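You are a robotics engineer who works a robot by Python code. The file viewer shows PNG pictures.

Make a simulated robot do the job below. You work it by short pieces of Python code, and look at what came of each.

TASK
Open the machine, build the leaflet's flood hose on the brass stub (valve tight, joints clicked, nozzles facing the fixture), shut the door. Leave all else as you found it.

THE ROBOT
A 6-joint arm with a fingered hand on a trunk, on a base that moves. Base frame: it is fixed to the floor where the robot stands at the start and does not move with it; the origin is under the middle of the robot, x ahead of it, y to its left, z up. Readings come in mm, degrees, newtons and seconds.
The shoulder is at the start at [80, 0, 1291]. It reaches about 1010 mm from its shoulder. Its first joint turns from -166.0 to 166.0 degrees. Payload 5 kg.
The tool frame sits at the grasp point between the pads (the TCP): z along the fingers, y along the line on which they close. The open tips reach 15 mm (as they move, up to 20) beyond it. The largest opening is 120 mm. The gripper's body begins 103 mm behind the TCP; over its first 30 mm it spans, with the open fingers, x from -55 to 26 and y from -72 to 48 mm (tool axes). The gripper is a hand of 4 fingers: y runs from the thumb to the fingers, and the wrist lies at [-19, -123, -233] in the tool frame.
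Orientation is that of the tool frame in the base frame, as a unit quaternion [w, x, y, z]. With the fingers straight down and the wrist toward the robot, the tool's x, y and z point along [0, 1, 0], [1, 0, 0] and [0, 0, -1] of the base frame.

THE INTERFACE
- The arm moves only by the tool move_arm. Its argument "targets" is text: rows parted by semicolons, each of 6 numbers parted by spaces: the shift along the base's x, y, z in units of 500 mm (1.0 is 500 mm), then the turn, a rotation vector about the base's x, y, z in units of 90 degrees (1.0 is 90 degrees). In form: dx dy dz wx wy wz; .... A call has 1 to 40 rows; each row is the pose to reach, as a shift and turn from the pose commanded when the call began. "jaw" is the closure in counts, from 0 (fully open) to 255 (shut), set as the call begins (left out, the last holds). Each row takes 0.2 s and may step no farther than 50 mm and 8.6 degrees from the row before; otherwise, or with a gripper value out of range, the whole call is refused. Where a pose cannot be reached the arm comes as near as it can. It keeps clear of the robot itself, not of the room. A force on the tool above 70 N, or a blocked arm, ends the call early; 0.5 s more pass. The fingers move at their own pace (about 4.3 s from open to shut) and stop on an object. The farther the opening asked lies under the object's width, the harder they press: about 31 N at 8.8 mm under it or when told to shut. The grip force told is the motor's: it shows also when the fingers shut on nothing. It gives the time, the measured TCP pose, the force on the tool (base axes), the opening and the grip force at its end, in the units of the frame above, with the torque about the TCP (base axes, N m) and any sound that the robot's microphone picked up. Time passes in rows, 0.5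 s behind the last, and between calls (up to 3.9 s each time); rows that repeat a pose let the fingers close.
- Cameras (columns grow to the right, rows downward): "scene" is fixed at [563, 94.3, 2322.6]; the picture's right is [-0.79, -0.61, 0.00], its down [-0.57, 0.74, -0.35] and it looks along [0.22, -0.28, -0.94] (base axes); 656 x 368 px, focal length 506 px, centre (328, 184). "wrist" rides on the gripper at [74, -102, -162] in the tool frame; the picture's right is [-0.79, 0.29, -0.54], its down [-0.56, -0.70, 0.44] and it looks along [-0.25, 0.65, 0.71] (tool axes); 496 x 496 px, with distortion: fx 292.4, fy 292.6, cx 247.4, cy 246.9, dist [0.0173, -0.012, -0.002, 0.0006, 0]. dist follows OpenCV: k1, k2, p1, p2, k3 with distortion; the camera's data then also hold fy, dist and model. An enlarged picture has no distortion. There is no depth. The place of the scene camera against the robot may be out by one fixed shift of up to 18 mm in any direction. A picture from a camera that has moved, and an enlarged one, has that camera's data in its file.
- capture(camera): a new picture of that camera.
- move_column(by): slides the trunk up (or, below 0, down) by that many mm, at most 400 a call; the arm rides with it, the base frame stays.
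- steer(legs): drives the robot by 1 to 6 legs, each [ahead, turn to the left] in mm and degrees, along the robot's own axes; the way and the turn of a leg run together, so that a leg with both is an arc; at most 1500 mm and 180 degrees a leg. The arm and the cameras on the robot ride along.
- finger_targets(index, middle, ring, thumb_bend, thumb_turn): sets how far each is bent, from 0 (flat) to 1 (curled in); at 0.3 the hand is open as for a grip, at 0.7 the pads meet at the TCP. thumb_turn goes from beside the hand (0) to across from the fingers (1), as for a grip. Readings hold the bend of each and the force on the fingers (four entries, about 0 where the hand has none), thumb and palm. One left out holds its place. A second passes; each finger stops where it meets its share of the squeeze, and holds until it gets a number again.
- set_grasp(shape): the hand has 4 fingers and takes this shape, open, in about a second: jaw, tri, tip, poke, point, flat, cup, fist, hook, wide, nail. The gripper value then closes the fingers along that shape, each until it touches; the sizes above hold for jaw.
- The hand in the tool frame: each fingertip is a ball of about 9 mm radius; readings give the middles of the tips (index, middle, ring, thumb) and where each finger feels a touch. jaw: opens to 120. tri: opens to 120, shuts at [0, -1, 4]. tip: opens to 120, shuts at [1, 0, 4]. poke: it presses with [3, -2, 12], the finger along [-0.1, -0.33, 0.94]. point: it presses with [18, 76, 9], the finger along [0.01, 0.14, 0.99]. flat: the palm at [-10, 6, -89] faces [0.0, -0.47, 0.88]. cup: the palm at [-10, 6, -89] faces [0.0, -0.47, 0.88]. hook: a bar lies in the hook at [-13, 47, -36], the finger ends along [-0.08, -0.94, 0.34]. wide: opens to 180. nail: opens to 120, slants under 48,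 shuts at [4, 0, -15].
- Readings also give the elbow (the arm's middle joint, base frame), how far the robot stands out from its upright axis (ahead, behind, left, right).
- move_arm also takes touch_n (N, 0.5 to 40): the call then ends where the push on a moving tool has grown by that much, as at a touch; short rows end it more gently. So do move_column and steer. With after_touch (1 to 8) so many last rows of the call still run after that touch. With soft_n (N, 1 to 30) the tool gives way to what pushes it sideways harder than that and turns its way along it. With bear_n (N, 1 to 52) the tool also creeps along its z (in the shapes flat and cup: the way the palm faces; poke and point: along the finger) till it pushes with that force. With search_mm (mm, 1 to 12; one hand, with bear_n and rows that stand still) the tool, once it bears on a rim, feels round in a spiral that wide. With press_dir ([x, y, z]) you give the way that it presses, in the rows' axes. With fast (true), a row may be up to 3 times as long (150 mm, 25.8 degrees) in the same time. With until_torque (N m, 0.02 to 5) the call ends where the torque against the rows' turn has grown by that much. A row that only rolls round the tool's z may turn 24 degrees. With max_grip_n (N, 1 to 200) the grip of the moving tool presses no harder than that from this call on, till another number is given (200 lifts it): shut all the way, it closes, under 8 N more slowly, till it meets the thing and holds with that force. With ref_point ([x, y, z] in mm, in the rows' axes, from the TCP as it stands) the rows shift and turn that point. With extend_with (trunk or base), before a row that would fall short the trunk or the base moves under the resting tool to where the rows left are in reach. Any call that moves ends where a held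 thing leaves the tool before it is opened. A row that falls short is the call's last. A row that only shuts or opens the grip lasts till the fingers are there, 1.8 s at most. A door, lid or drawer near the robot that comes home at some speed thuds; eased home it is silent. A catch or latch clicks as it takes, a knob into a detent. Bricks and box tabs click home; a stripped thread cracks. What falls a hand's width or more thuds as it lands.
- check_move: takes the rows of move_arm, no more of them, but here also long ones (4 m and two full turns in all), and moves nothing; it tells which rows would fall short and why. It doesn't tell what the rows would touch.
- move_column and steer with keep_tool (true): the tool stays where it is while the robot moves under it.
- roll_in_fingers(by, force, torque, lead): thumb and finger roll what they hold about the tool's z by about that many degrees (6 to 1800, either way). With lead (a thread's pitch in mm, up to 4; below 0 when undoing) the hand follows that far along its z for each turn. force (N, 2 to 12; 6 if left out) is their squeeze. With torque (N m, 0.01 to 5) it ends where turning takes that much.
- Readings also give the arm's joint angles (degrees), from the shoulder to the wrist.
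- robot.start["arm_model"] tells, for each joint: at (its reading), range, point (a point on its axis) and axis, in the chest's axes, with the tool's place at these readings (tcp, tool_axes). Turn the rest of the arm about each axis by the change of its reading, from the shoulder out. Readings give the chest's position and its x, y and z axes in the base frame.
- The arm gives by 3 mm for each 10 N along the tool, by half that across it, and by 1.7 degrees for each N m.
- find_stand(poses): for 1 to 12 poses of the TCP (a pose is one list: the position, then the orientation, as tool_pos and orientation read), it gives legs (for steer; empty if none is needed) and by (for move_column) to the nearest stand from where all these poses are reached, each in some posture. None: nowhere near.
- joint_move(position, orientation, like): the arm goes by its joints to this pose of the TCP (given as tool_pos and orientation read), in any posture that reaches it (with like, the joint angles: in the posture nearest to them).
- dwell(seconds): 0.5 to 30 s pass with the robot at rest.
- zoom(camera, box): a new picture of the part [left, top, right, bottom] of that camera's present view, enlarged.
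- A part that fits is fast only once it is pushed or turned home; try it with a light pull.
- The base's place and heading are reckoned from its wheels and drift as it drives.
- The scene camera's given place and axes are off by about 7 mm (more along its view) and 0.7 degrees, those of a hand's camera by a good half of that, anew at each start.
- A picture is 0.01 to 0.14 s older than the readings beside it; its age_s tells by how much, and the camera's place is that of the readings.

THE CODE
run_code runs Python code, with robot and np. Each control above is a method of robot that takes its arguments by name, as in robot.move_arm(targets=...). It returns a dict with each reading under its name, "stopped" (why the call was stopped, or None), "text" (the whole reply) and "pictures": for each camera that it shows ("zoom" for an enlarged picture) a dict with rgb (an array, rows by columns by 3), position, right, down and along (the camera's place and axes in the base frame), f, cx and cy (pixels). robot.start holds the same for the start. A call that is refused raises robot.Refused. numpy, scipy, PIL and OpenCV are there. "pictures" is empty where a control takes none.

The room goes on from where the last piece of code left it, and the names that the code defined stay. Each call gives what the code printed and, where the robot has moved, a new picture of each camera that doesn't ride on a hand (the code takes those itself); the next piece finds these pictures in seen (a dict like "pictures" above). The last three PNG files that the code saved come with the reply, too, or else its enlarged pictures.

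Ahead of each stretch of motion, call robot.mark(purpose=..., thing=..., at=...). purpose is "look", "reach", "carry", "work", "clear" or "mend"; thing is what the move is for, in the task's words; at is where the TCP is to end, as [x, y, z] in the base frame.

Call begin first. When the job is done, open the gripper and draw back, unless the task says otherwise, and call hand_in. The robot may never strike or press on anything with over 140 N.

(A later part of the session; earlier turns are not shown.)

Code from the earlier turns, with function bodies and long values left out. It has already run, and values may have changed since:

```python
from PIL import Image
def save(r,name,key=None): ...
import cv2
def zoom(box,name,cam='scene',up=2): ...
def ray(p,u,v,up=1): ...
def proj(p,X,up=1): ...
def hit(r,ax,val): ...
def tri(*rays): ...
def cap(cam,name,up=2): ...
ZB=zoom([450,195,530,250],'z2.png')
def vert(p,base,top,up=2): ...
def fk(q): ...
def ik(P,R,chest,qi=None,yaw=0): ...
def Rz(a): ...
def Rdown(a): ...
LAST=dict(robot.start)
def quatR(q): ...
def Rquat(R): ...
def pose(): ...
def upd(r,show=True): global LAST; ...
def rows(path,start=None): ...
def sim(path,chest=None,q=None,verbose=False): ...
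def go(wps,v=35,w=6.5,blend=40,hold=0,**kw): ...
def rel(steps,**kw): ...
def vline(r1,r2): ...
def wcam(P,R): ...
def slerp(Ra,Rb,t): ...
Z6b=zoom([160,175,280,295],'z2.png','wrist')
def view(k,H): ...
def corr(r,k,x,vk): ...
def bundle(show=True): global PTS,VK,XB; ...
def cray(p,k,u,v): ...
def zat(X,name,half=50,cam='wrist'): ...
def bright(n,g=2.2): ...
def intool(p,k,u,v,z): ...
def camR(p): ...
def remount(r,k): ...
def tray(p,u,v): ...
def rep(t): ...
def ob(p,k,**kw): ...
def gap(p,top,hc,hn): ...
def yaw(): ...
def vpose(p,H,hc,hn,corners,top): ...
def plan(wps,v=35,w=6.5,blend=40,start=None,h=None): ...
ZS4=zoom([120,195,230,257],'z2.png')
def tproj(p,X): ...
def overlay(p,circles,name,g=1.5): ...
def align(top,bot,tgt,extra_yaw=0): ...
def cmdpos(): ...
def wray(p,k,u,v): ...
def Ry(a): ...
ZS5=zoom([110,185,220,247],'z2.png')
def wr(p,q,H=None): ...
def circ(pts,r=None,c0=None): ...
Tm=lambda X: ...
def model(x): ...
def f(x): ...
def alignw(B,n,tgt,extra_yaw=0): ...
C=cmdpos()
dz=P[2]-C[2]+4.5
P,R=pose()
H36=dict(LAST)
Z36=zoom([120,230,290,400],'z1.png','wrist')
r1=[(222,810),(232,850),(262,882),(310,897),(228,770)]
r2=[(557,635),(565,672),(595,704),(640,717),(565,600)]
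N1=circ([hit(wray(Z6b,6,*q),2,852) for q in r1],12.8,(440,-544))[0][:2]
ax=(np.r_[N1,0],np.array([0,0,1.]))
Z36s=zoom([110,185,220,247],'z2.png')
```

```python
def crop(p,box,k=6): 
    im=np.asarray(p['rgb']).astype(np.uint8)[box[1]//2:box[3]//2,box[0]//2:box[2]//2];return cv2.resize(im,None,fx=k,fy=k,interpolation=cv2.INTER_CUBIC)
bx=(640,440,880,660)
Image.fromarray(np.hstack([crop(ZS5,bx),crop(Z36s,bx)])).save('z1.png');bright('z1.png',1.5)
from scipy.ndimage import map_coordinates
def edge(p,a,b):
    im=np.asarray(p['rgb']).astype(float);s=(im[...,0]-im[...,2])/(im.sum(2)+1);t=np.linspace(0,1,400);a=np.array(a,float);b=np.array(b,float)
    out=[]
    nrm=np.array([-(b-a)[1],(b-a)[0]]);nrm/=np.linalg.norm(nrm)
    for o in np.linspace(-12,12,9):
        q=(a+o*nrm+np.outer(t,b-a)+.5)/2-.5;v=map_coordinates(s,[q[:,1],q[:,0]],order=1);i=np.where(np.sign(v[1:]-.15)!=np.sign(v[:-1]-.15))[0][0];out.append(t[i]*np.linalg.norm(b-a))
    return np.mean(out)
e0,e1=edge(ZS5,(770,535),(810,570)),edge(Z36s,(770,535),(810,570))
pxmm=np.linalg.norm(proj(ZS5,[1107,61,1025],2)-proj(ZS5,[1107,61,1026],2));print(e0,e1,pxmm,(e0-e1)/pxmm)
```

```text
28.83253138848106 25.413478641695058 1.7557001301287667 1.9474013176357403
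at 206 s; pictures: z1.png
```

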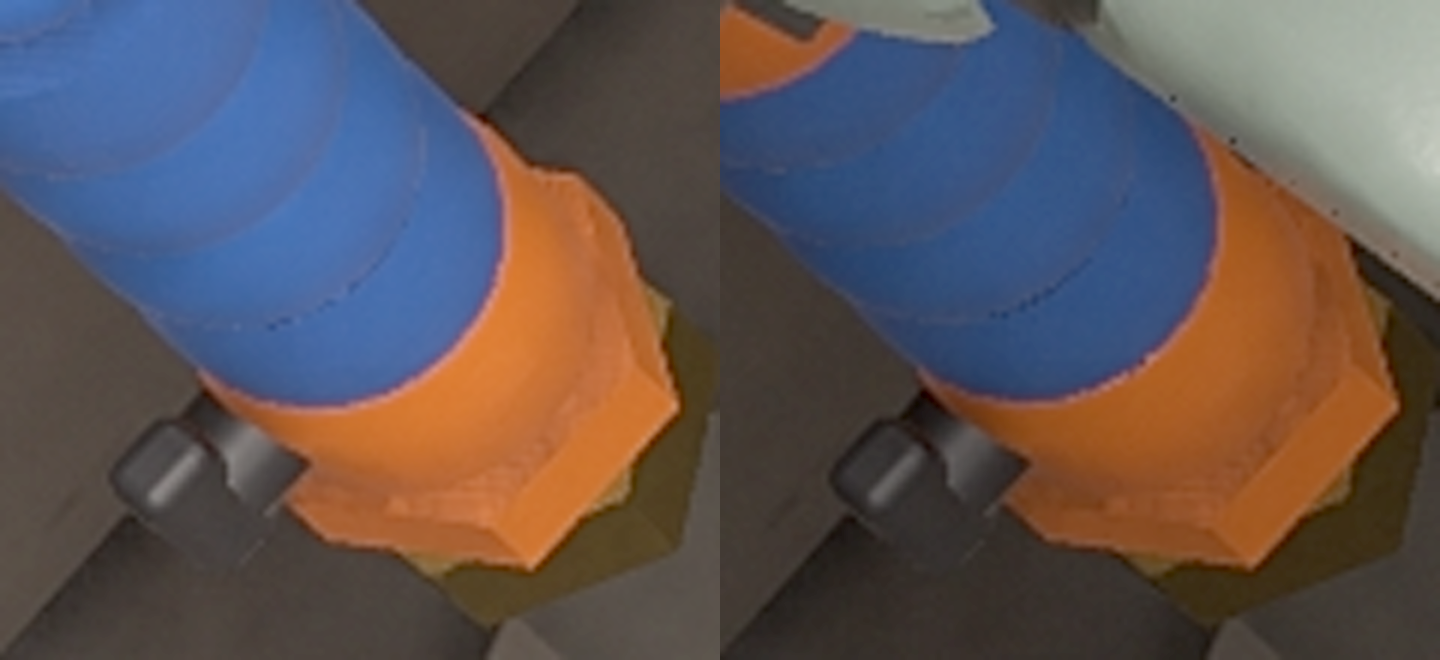

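```python
robot.mark(purpose='mend',thing='hose joint on the valve',at=[1106,60,1150])
P,R=pose()
go([((1105.5,59.8,1176),Rdown(0)),((1105.5,59.8,1162),Rdown(0))],v=5,blend=5,jaw=255,max_grip_n=10)
Z37=zoom([150,220,320,390],'z1.png','wrist');bright('z1.png',1.5);H37=dict(LAST)
rel([(0,0,-z) for z in np.arange(1.5,22,1.2)],touch_n=7)
Z38=zoom([150,220,320,390],'z2.png','wrist');bright('z2.png',1.5);H38=dict(LAST)
Z38s=zoom([110,185,220,247],'z3.png');bright('z3.png',1.3)
```

```text
t: 207.9 | tool_pos: [1106.0, 60.5, 1164.7] | orientation: [0.001, 0.707, 0.707, -0.001] | ft_force: [-0.7, -0.8, -0.1] | ft_torque: [0.01, 0.0, 0.0] | grip_width: 5.5 | gripper_force: 0.1 | bend: [0.68, 0.93, 0.95, 0.65, 1.0] | finger forces: [0.0, 0.0, 0.0, 0.1, 0.0, 0.0] | fingertips: [[3.2, 8.5, 4.7], [-10.7, -4.9, -55.1], [-32.8, -8.3, -65.2], [0.4, -16.9, 3.7]] | joint angles: [-4.1, 45.3, 0.0, 69.5, -2.4, -77.8, 3.5] | elbow: [658.7, 21.0, 1286.9] | joints allow a turn about the tool's z of: [70.0, -60.0] | robot x, y, heading: [260.8, 0.6, -0.2] | chest position: [261.6, -2.1, 1548.4]
t: 211.8 | tool_pos: [1105.4, 60.7, 1149.1] | orientation: [-0.001, 0.707, 0.707, 0.003] | ft_force: [0.1, -0.2, 2.7] | ft_torque: [0.03, -0.01, 0.03] | grip_width: 1.0 | gripper_force: 3.1 | bend: [0.7, 0.97, 0.99, 0.68, 1.0] | finger forces: [0.0, 0.1, 0.1, 0.0, 0.2, 0.0] | fingertips: [[3.6, 5.0, 4.7], [-10.8, -4.9, -62.6], [-33.4, -6.6, -72.1], [-0.1, -9.8, 1.7]] | joint angles: [-3.9, 44.5, 0.0, 68.3, -2.0, -75.6, 3.7] | elbow: [655.5, 19.2, 1283.3] | joints allow a turn about the tool's z of: [70.0, -60.0] | robot x, y, heading: [260.8, 0.6, -0.2] | chest position: [261.5, -2.2, 1548.4] | stopped in row 17: the force on the tool changed by as much as was asked; the commanded pose now lies on the row's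 line, as far along as the tool got
at 212 s; pictures: scene, z1.png, z2.png, z3.png
```

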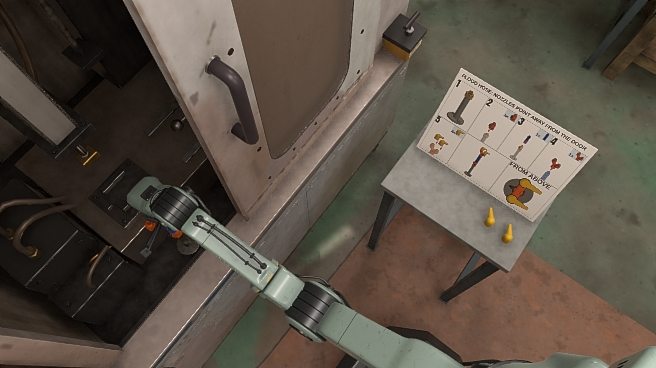

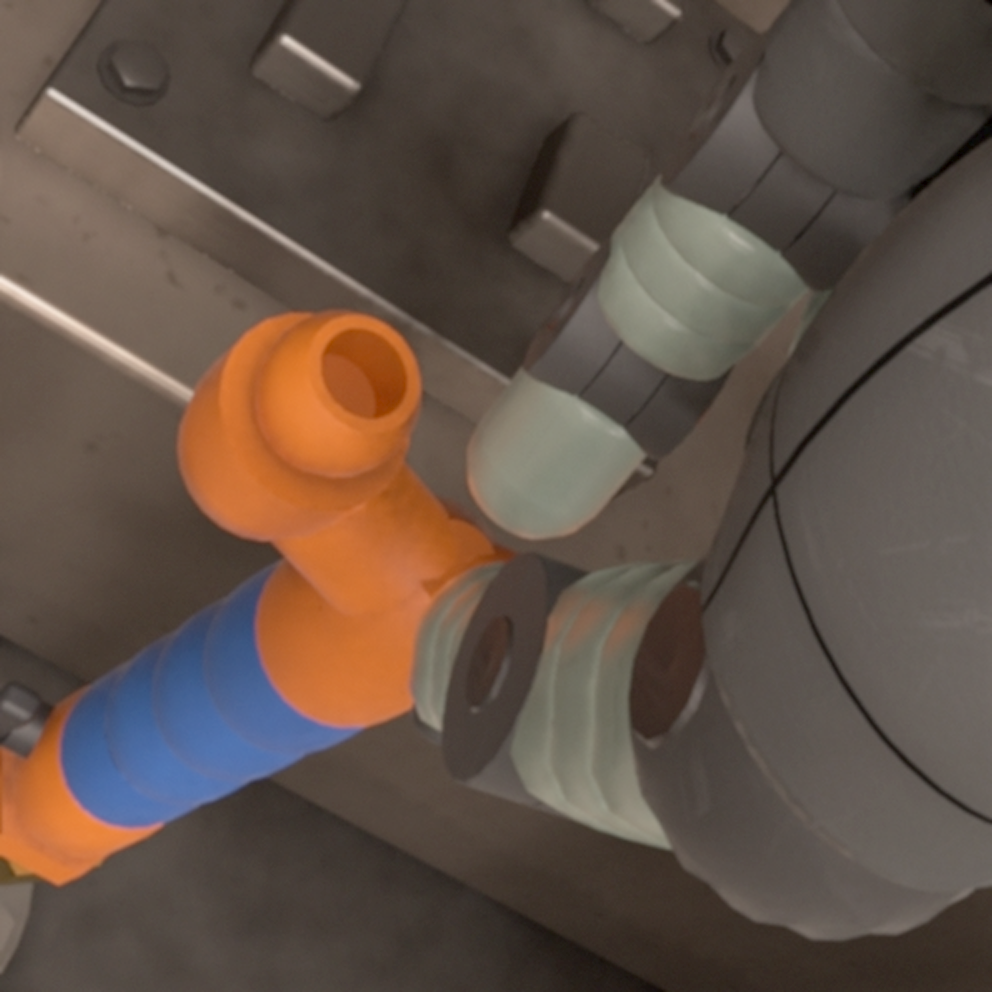

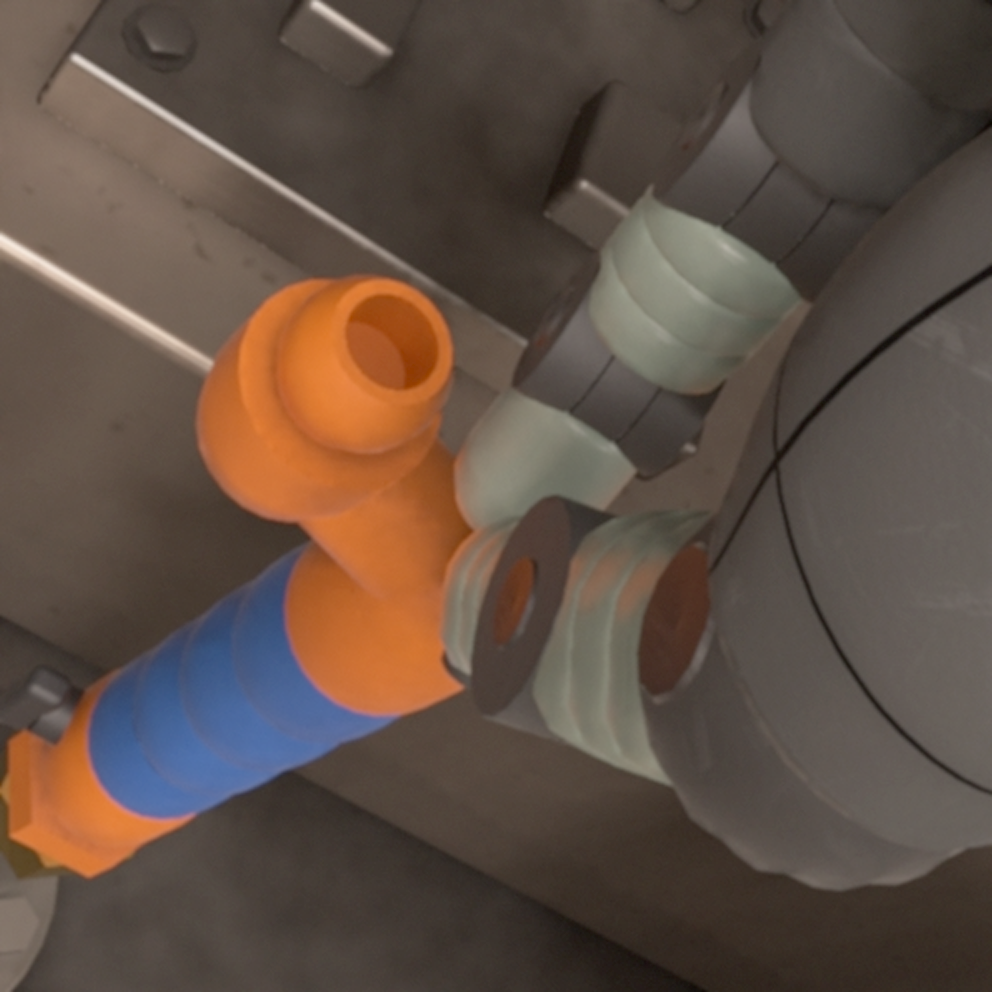

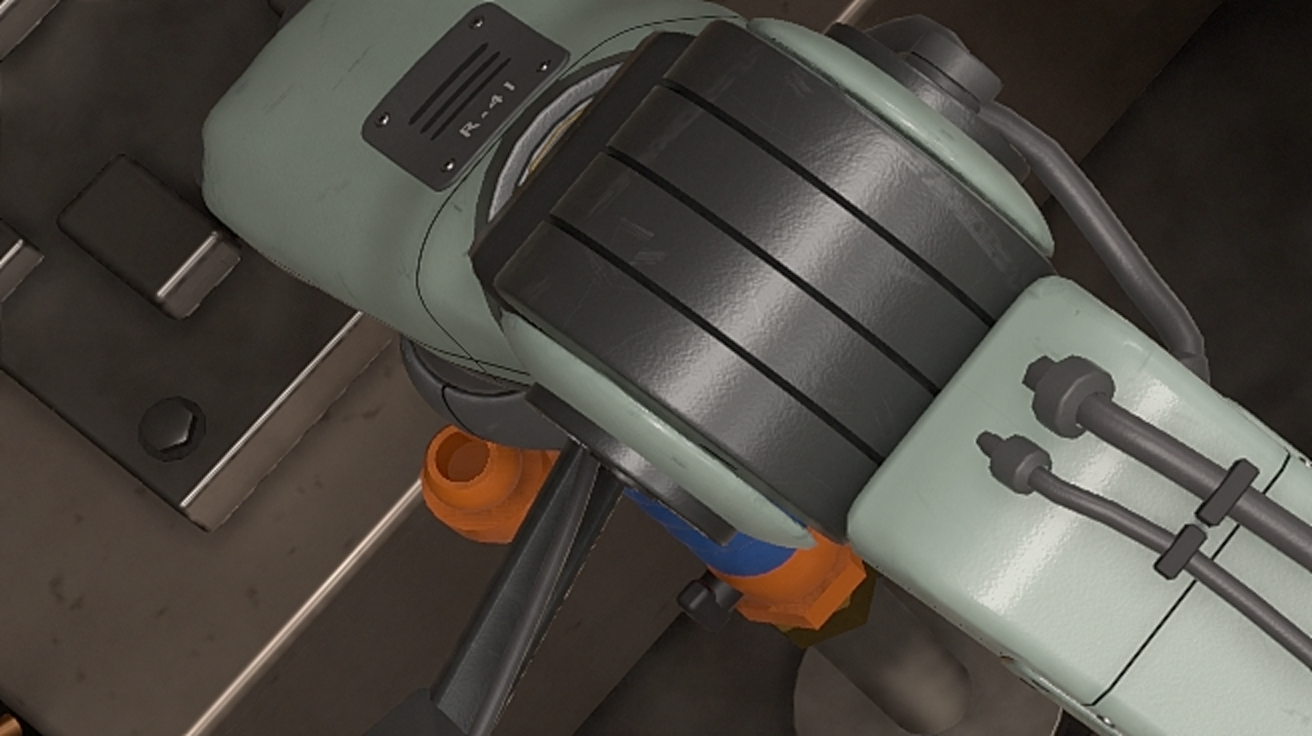

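```python
print(tri(wr(Z38,(392,342)),cray(Z38s,'S',461,457)))
for z in (1160,1162): print(hit(wr(Z37,(364,373),H37),2,z),hit(wr(Z38,(392,342)),2,z),hit(cray(Z38s,'S',461,457),2,z))
for p,H,rim in ((Z36,H36,[(325,615),(332,660),(355,697),(385,713),(415,717)]),(Z37,H37,[(256,620),(263,665),(287,703),(320,723),(350,728)]),(Z38,H38,[(285,605),(292,650),(316,690),(350,711),(380,716)])):
    print(circ([hit(wr(p,q,H),2,1107) for q in rim],12.7,(1107,61)))
print([edge(p,(745,555),(750,595)) for p in (ZS5,Z36s,Z38s)])
```

```text
(array([1106.44,   90.39, 1158.97]), [0.09, 0.09])
[1111.28   87.74 1160.  ] [1105.85   90.69 1160.  ] [1105.86   90.37 1160.  ]
[1109.99   88.29 1162.  ] [1104.49   91.24 1162.  ] [1104.92   90.37 1162.  ]
(array([1107.44,   60.8 ,   13.  ]), np.float64(0.14))
(array([1107.82,   60.65,   13.  ]), np.float64(0.05))
(array([1104.28,   63.06,   13.  ]), np.float64(0.18))
[np.float64(20.217385414488565), np.float64(17.80387188638471), np.float64(20.643959898525523)]
at 212 s; pictures: none, as the robot has not moved
```

```python
robot.mark(purpose='mend',thing='hose joint on the valve',at=[1110,58,1147])
rel([(1.5,-0.8,0),(3,-1.6,0),(4.2,-2.3,-0.5)])
Z39=zoom([150,220,320,390],'z2.png','wrist');bright('z2.png',1.5);H39=dict(LAST)
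Z39s=zoom([110,185,220,247],'z3.png');bright('z3.png',1.3)
```

```text
t: 213.1 | tool_pos: [1109.8, 59.4, 1148.3] | orientation: [-0.001, 0.707, 0.707, 0.003] | ft_force: [-1.1, 0.6, 3.3] | ft_torque: [0.03, 0.0, -0.01] | grip_width: 0.0 | gripper_force: 3.0 | bend: [0.69, 0.97, 0.99, 0.68, 1.0] | finger forces: [0.0, 0.0, 0.0, 0.0, 0.1, 0.0] | fingertips: [[3.6, 5.0, 4.7], [-10.8, -4.9, -62.6], [-33.4, -6.6, -72.1], [-0.1, -9.8, 1.7]] | joint angles: [-3.8, 45.1, 0.0, 67.0, -1.9, -75.1, 3.5] | elbow: [656.4, 18.4, 1284.7] | joints allow a turn about the tool's z of: [70.0, -60.0] | robot x, y, heading: [260.8, 0.6, -0.2] | chest position: [262.0, -1.8, 1548.6]
at 213 s; pictures: scene, z2.png, z3.png
```

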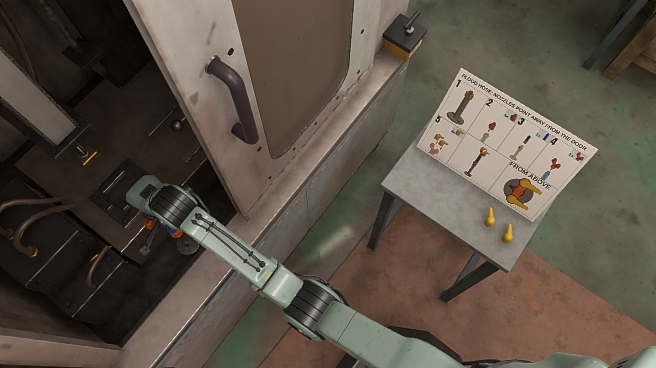

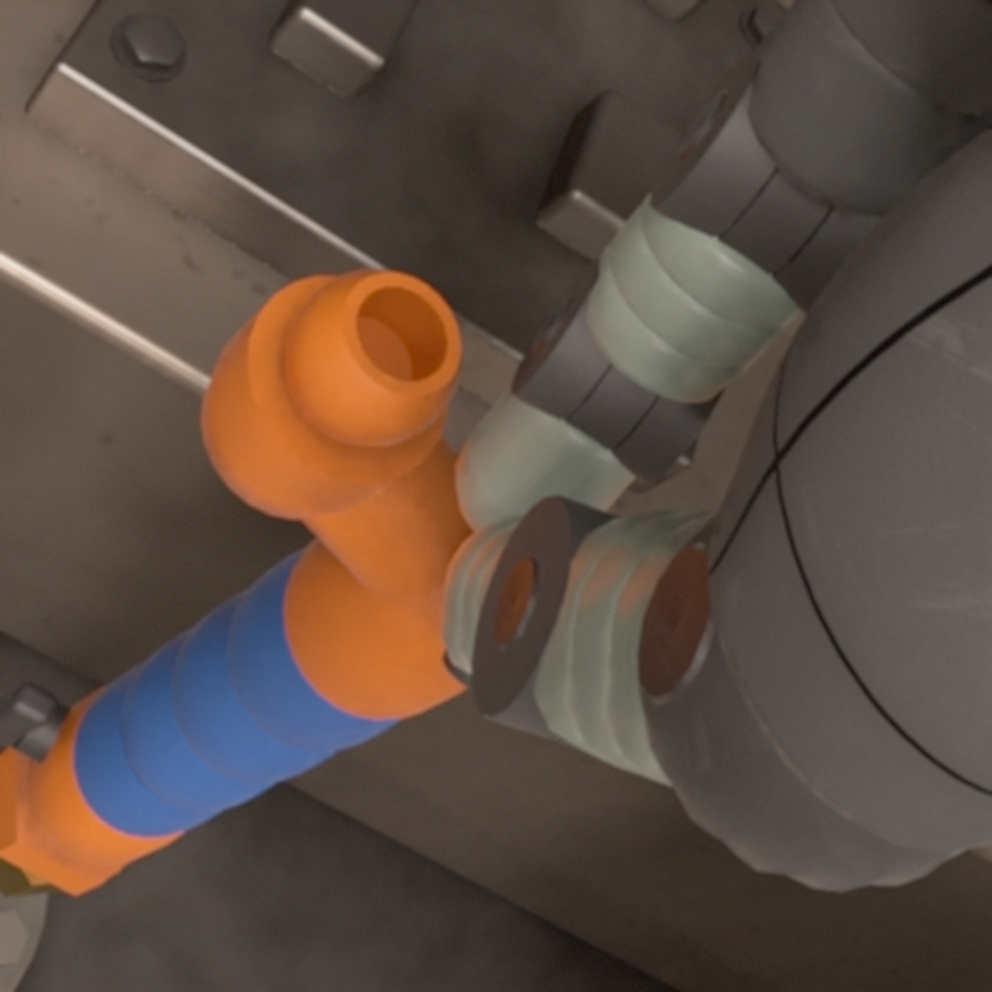

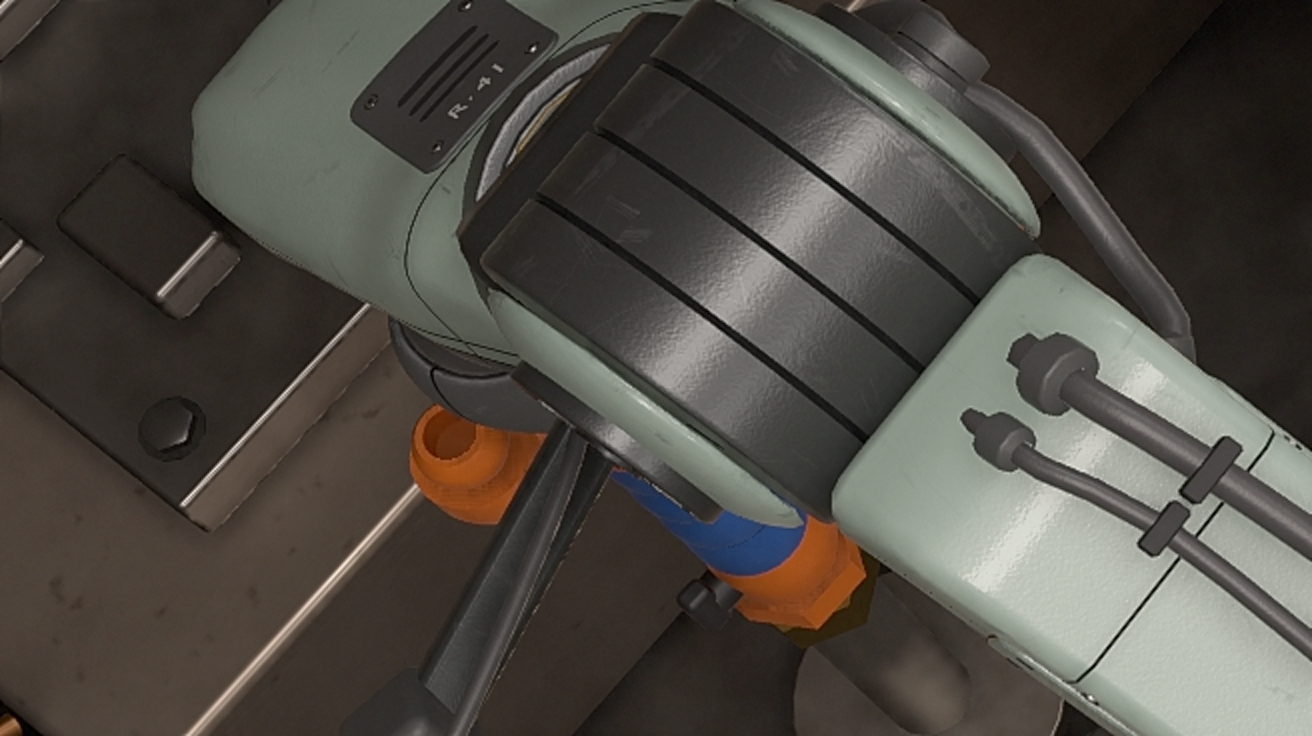

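```python
print(tri(wr(Z39,(401,333)),cray(Z39s,'S',450,435)),[edge(p,(745,555),(750,595)) for p in (ZS5,Z36s,Z39s)])
robot.mark(purpose='mend',thing='hose joint on the valve',at=[1110,59,1146])
rel([(0,0,0)]*4,bear_n=15,press_dir=[0,0,-1])
Z40=zoom([150,220,320,390],'z2.png','wrist');bright('z2.png',1.5);H40=dict(LAST)
Z40s=zoom([110,185,220,247],'z3.png');bright('z3.png',1.3)
print(edge(Z40s,(745,555),(750,595)))
```

```text
(array([1111.61,   88.68, 1159.11]), [0.34, 0.34]) [np.float64(20.217385414488565), np.float64(17.80387188638471), np.float64(20.138805904271226)]
t: 214.4 | tool_pos: [1109.6, 58.6, 1147.1] | orientation: [0.001, 0.707, 0.707, 0.007] | ft_force: [0.8, -1.4, 13.6] | mean force: [0.01, -0.43, 10.04] | ft_torque: [0.01, -0.02, 0.0] | grip_width: 0.0 | gripper_force: 7.3 | bend: [0.7, 0.98, 1.0, 0.69, 1.0] | finger forces: [17.6, 0.1, 0.0, 0.0, 0.0, 0.0] | fingertips: [[4.0, 3.4, 4.3], [-11.8, -4.3, -64.7], [-33.3, -7.3, -74.3], [-1.0, -10.3, 2.8]] | touch: [[3.1, -0.6, 8.6], -, -, -] | joint angles: [-3.7, 44.9, 0.0, 66.8, -1.8, -74.2, 3.6] | elbow: [657.7, 18.7, 1285.3] | joints allow a turn about the tool's z of: [70.0, -60.0] | robot x, y, heading: [260.8, 0.6, -0.2] | chest position: [259.5, -1.7, 1547.9] | heard: snap
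20.273513636072373
at 214 s; pictures: scene, z2.png, z3.png
```

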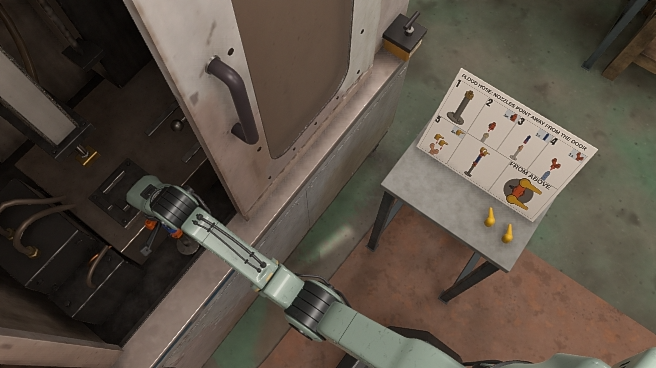

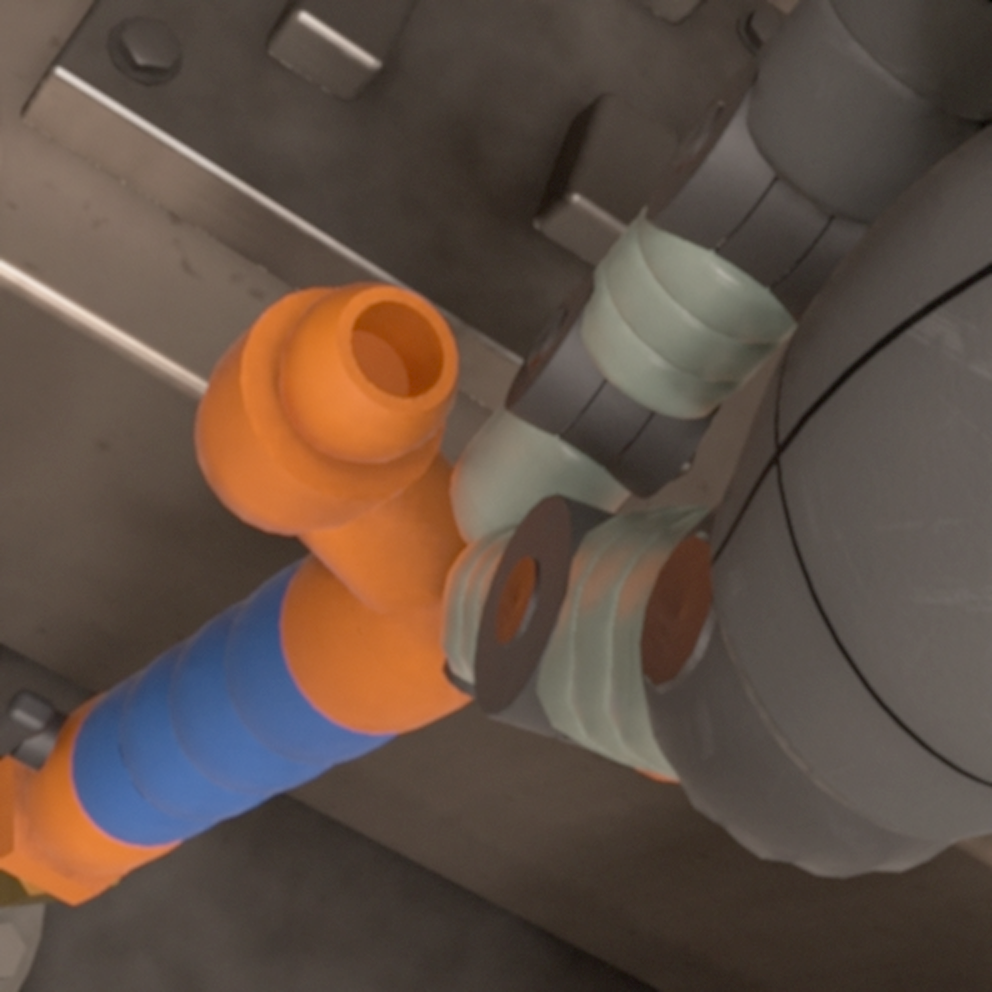

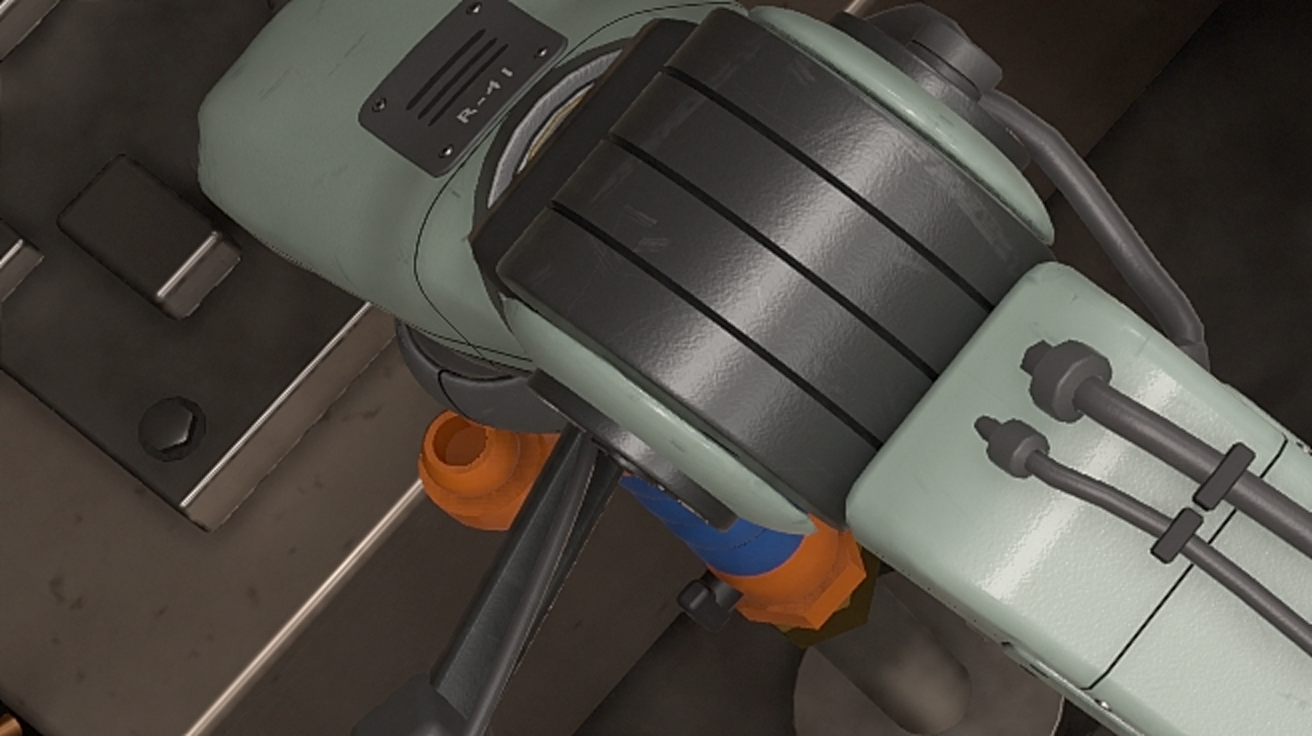

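```python
robot.mark(purpose='clear',thing='Y piece',at=[1109,59,1195])
rel([(0,0,z) for z in (5,12,22,36,50,58)])
H41=dict(LAST);view(41,H41)
Z41=zoom([120,230,290,400],'z1.png','wrist');bright('z1.png',1.5)
RN1=Rdown(-122)
G=np.r_[440.0,-543.4,852+15]-RN1@np.array([1.0,-1.0,4]);print(G)
wps=[((970,45,1200),Rdown(-4)),((810,-90,1150),Rdown(-30)),((460,-510,965),Rz(4)@RN1),(G+[0,0,48],RN1,28),(G+[0,0,1],RN1,15)]
sim(plan(wps,v=42))
```

```text
t: 216.1 | tool_pos: [1109.2, 59.6, 1196.6] | orientation: [-0.002, 0.707, 0.707, 0.002] | ft_force: [0.5, 0.0, -1.0] | ft_torque: [-0.01, 0.04, 0.02] | grip_width: 0.0 | gripper_force: 2.7 | bend: [0.69, 0.95, 0.96, 0.7, 1.0] | finger forces: [0.0, 0.1, 0.0, 0.0, 0.0, 0.0] | fingertips: [[2.6, 5.2, 5.4], [-10.6, -4.4, -59.4], [-33.1, -7.9, -67.9], [-1.4, -10.7, 4.4]] | joint angles: [-3.8, 47.6, 0.0, 70.7, -1.9, -81.2, 3.4] | elbow: [668.2, 19.0, 1298.8] | joints allow a turn about the tool's z of: [70.0, -60.0] | robot x, y, heading: [260.8, 0.6, -0.2] | chest position: [262.8, -1.4, 1547.6]
[ 438.62 -543.72  871.  ]
n 30 maxerr 0.0 qmin [  -4.   -6.    0.   74.  -31. -104.    4.] qmax [ 71.  46.   0. 133.  -2. -66.  58.]
at 216 s; pictures: scene, z1.png
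```

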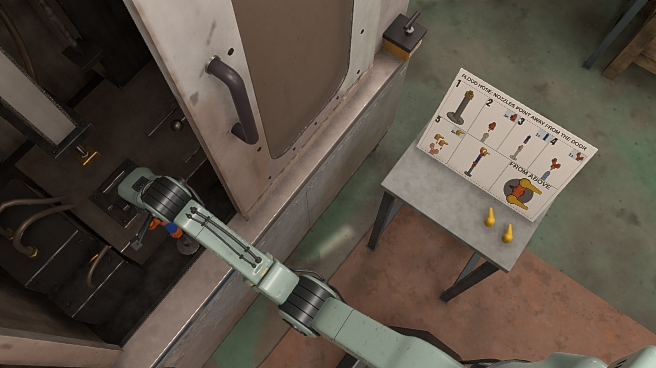

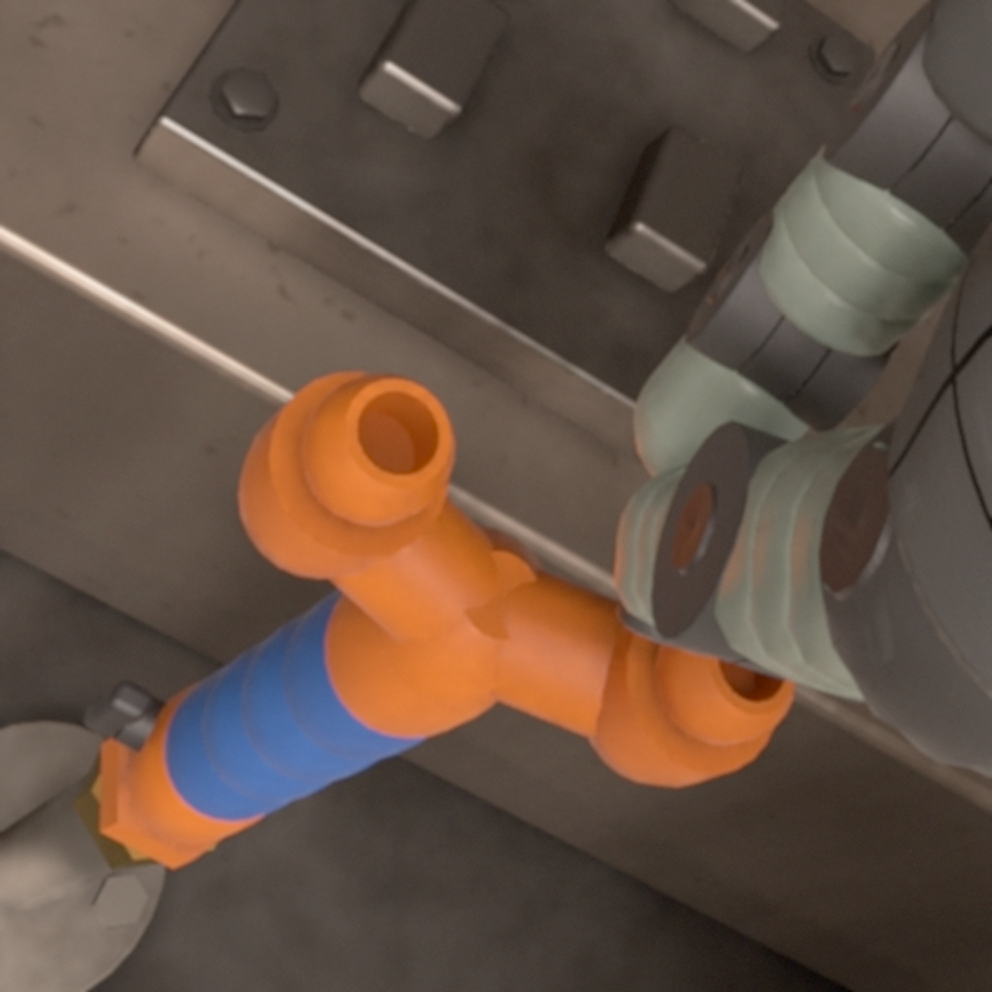

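```python
robot.mark(purpose='reach',thing='first nozzle',at=[float(x) for x in G])
go(wps,v=42,jaw=155)
H42=dict(LAST);view(42,H42)
Z42=zoom([170,235,310,375],'z1.png','wrist');bright('z1.png',1.4);ZS6=zoom([110,185,220,247],'z2.png')
print(edge(ZS6,(745,555),(750,595)),edge(ZS6,(770,535),(810,570)),e0,e1)
```

```text
t: 222.6 | tool_pos: [439.2, -543.1, 870.3] | orientation: [0.001, 0.961, -0.277, 0.0] | ft_force: [1.6, 0.1, 0.3] | ft_torque: [-0.02, 0.03, 0.0] | grip_width: 46.7 | gripper_force: 0.0 | bend: [0.53, 0.93, 0.95, 0.54, 1.0] | finger forces: [0.0, 0.0, 0.1, 0.1, 0.0, 0.0] | fingertips: [[0.0, 32.6, 4.8], [-10.9, -3.3, -55.9], [-32.7, -7.4, -64.9], [0.2, -33.1, 3.5]] | joint angles: [70.9, 10.6, 0.0, 77.2, -30.9, -65.9, 58.4] | elbow: [379.9, -109.3, 1150.0] | joints allow a turn about the tool's z of: [70.0, -140.0] | robot x, y, heading: [260.8, 0.6, -0.2] | chest position: [262.7, -1.5, 1547.6]
20.161257192904753 28.802929200197198 28.83253138848106 25.413478641695058
at 223 s; pictures: scene, z1.png, z2.png
```

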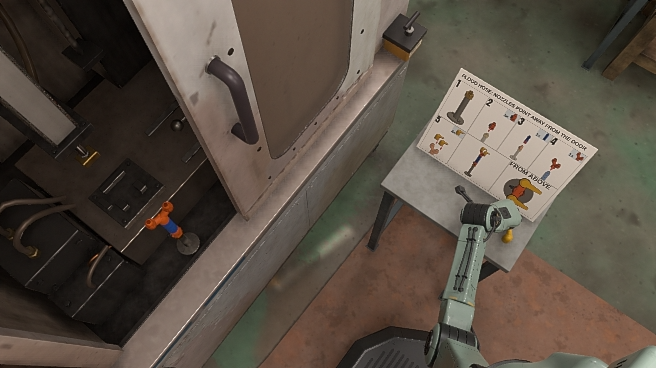

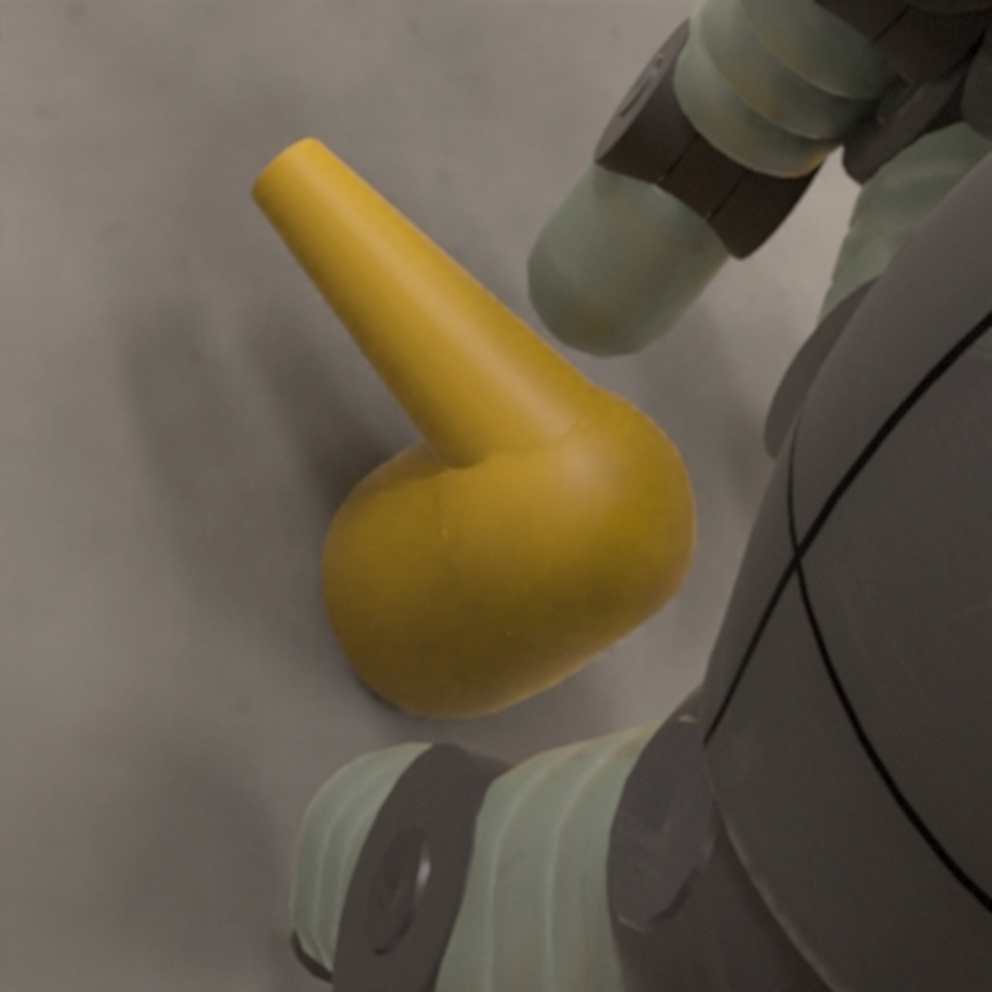

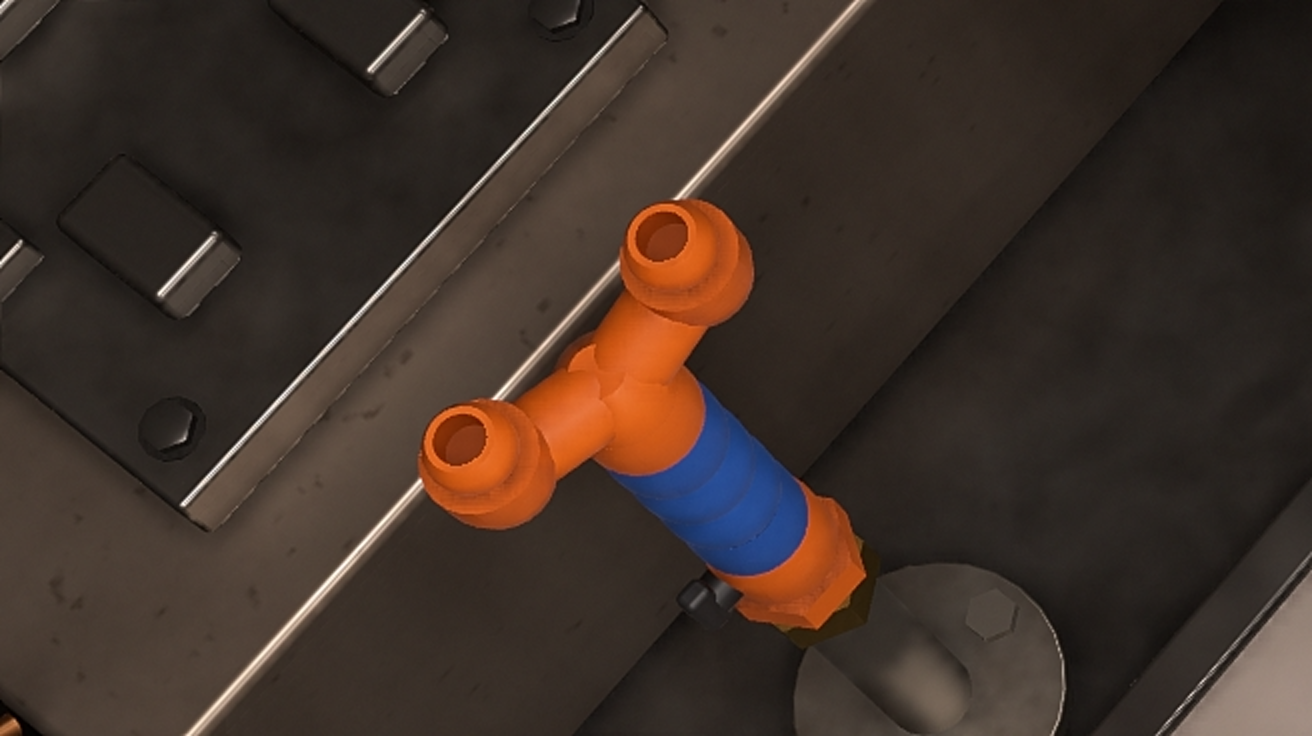

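```python
ob(ZS6,'S',BLt=(460,439),BRt=(661,237));ob(Z41,41,BLt=(398,433));ob(Z42,42,t1=(284,164));bundle(False)
HC=(PTS['h2']+PTS['h3']+PTS['h4']+PTS['h5'])/4
ax=((PTS['VT']+HC)/2,np.array([0,0,1.]))
zY=tri(ax,cray(ZS6,'S',560.5,338));print(HC,PTS['VT'],'Y top on axis',zY,'hose top',tri(ax,cray(ZS5,'S',628,401)),'valve top',tri(ax,cray(ZS4,'S',617,388)),PTS['BLt'])
BL_,BR_=hit(cray(ZS6,'S',460,439),2,zY[0][2]),hit(cray(ZS6,'S',661,237),2,zY[0][2]);print(BL_,BR_,np.degrees(np.arctan2(*(BL_-BR_)[1::-1])))
P,R=pose();rim42=[(322,580),(330,625),(352,670),(385,701),(425,716),(327,535)]
print(circ([hit(wr(Z42,q),2,852) for q in rim42],None,P),circ([hit(wr(Z42,q),2,852) for q in rim42],13,P),'pinch',P+R@[1,-0.8,4],PTS['t1'],hit(wr(Z42,(284,164)),2,PTS['t1'][2]))
```

```text
[1107.5    61.04  986.44] [1107.53   60.88 1036.35] Y top on axis (array([1107.49,   60.51, 1160.92]), [0.46, 0.46]) hose top (array([1107.49,   60.51, 1116.51]), [0.46, 0.46]) valve top (array([1107.51,   60.91, 1036.88]), [0.05, 0.05]) [1110.71   87.83 1156.6 ]
[1108.39   87.8  1160.92] [1106.53   31.95 1160.92] 88.09508831321884
(array([ 440.77, -542.  ,   12.39]), np.float64(0.11)) (array([ 440.11, -542.28,   13.  ]), np.float64(0.25)) pinch [ 440.47 -542.96  866.3 ] [ 459.77 -580.36  868.19] [ 459.88 -579.81  868.19]
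at 223 s; pictures: none, as the robot has not moved
```

```python
robot.mark(purpose='reach',thing='first nozzle',at=[439,-543,870])
rel([(0,0,0)],jaw=255,max_grip_n=9)
Z43=zoom([170,235,310,375],'z1.png','wrist');bright('z1.png',1.4);H43=dict(LAST)
```

```text
t: 224.5 | tool_pos: [438.9, -543.0, 870.4] | orientation: [0.001, 0.961, -0.277, 0.0] | ft_force: [0.7, -0.6, 0.7] | mean force: [0.21, 0.12, 0.14] | ft_torque: [0.0, 0.03, 0.0] | grip_width: 19.3 | gripper_force: 9.8 | bend: [0.64, 0.97, 0.98, 0.62, 1.0] | finger forces: [7.7, 0.1, 0.0, 0.0, 7.7, 0.0] | fingertips: [[1.4, 17.0, 4.8], [-10.8, -4.1, -63.7], [-32.9, -7.9, -72.2], [-0.4, -21.8, 3.1]] | touch: [[0.2, 10.8, 6.1], -, -, [0.3, -13.7, 4.0]] | joint angles: [70.9, 10.6, 0.0, 77.3, -30.9, -65.9, 58.3] | elbow: [379.9, -109.3, 1150.0] | joints allow a turn about the tool's z of: [70.0, -140.0] | robot x, y, heading: [260.8, 0.6, -0.2] | chest position: [262.7, -1.6, 1547.6]
at 224 s; pictures: scene, z1.png
```

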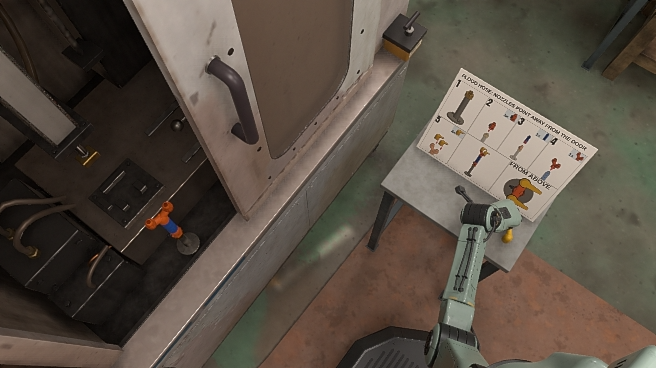

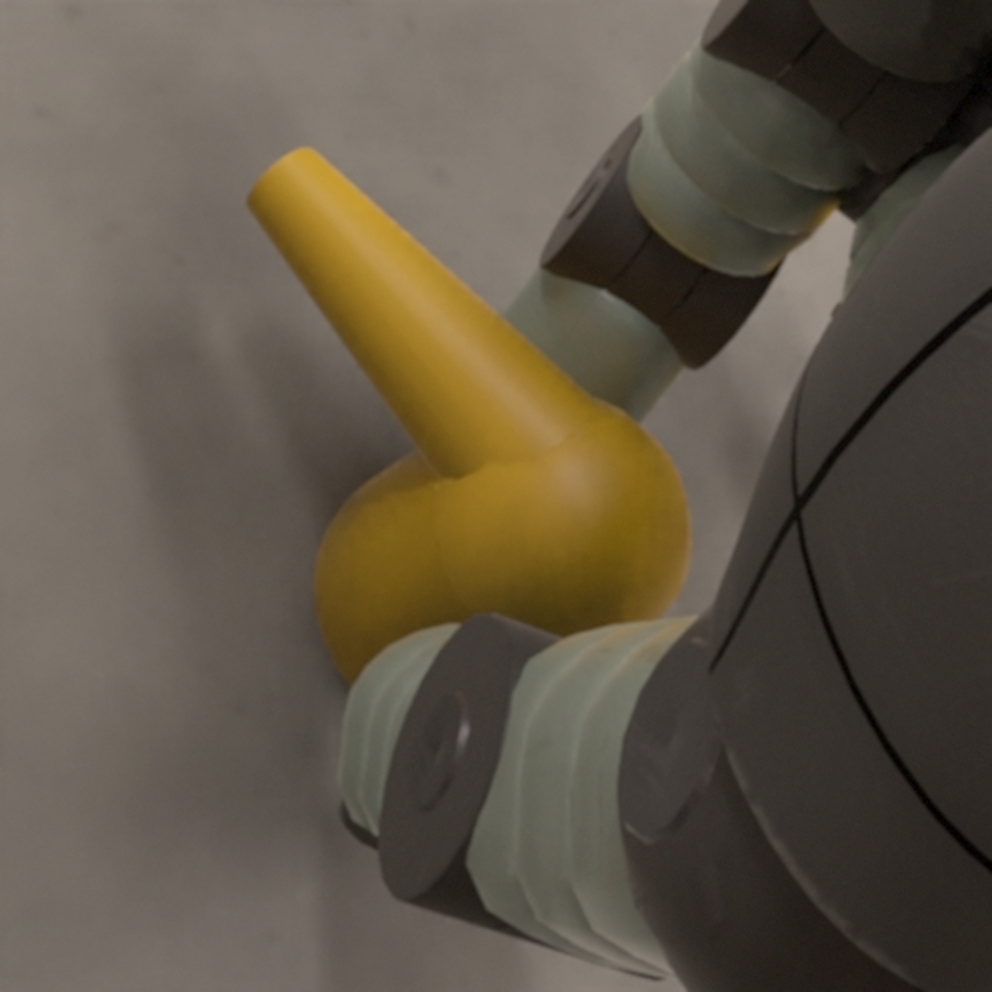

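```python
P,R=pose();RM=Rdown(-59.5)
T=np.r_[1106.7,32.3,1200]-RM@np.array([1.0,-2.3,0])
robot.mark(purpose='carry',thing='first nozzle',at=[float(T[0]),float(T[1]),1168])
wps=[((P[0],P[1]+3,925),RN1,25),((810,-90,1190),Rdown(-68)),((950,65,1232),RM),((1070,50,1228),RM),(T+[0,0,20],RM,28),(T,RM,18)]
path=plan(wps,v=40);sim(path);print(robot.check_move(targets=rows(path))['text'])
go(wps,v=40)
H44=dict(LAST);view(44,H44)
Z44=zoom([170,235,310,375],'z1.png','wrist');bright('z1.png',1.4);W44=cap('wrist','w.png');bright('w.png',1.4)
Z44s=zoom([110,185,220,247],'z2.png')
```

```text
n 32 maxerr 30.2 qmin [ -16.   -2.    0.   52.  -42. -115.   44.] qmax [ 71.  57.   0. 129. -28. -67.  63.]
would fall short: row 17, 18, 19, 20, 21, 22, 23, 24, 25, 26, 27 (row 17: joint 5 at its end (1 is at the shoulder); short by 30.0 mm and 2.0 degrees; another posture of the arm reaches the last pose; with extend_with the robot looks for a place from which the rows are in reach)
fingertips at the last pose, as now bent (base frame): [[1117.0, 14.0, 1196.0], [1096.0, 26.0, 1264.0], [1075.0, 18.0, 1273.0], [1096.0, 47.0, 1198.0]]
t: 228.4 | tool_pos: [733.3, -185.2, 1134.5] | orientation: [-0.001, 0.996, 0.093, -0.002] | ft_force: [-0.5, 0.8, -0.4] | ft_torque: [-0.01, -0.01, -0.04] | grip_width: 19.3 | gripper_force: 9.3 | bend: [0.64, 1.0, 1.0, 0.62, 1.0] | finger forces: [8.3, 0.1, 0.0, 0.0, 8.3, 0.0] | fingertips: [[1.4, 17.0, 4.8], [-11.1, -3.2, -69.0], [-33.5, -5.7, -76.6], [1.1, -21.8, 2.9]] | touch: [[1.3, 11.3, 6.1], -, -, [1.6, -13.8, 5.5]] | joint angles: [10.4, 7.5, 0.0, 128.7, -38.3, -115.2, 45.4] | elbow: [434.4, -18.2, 1144.7] | out of reach, approached as far as the arm can: row 17 (row 17: joint 5 at its end (1 is at the shoulder); short by 30.0 mm and 2.0 degrees) | joints allow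 a turn about the tool's z of: [0.0, -110.0] | robot x, y, heading: [260.8, 0.6, -0.2] | chest position: [262.3, -2.1, 1547.9]
at 228 s; pictures: scene, z1.png, w.png, z2.png
```

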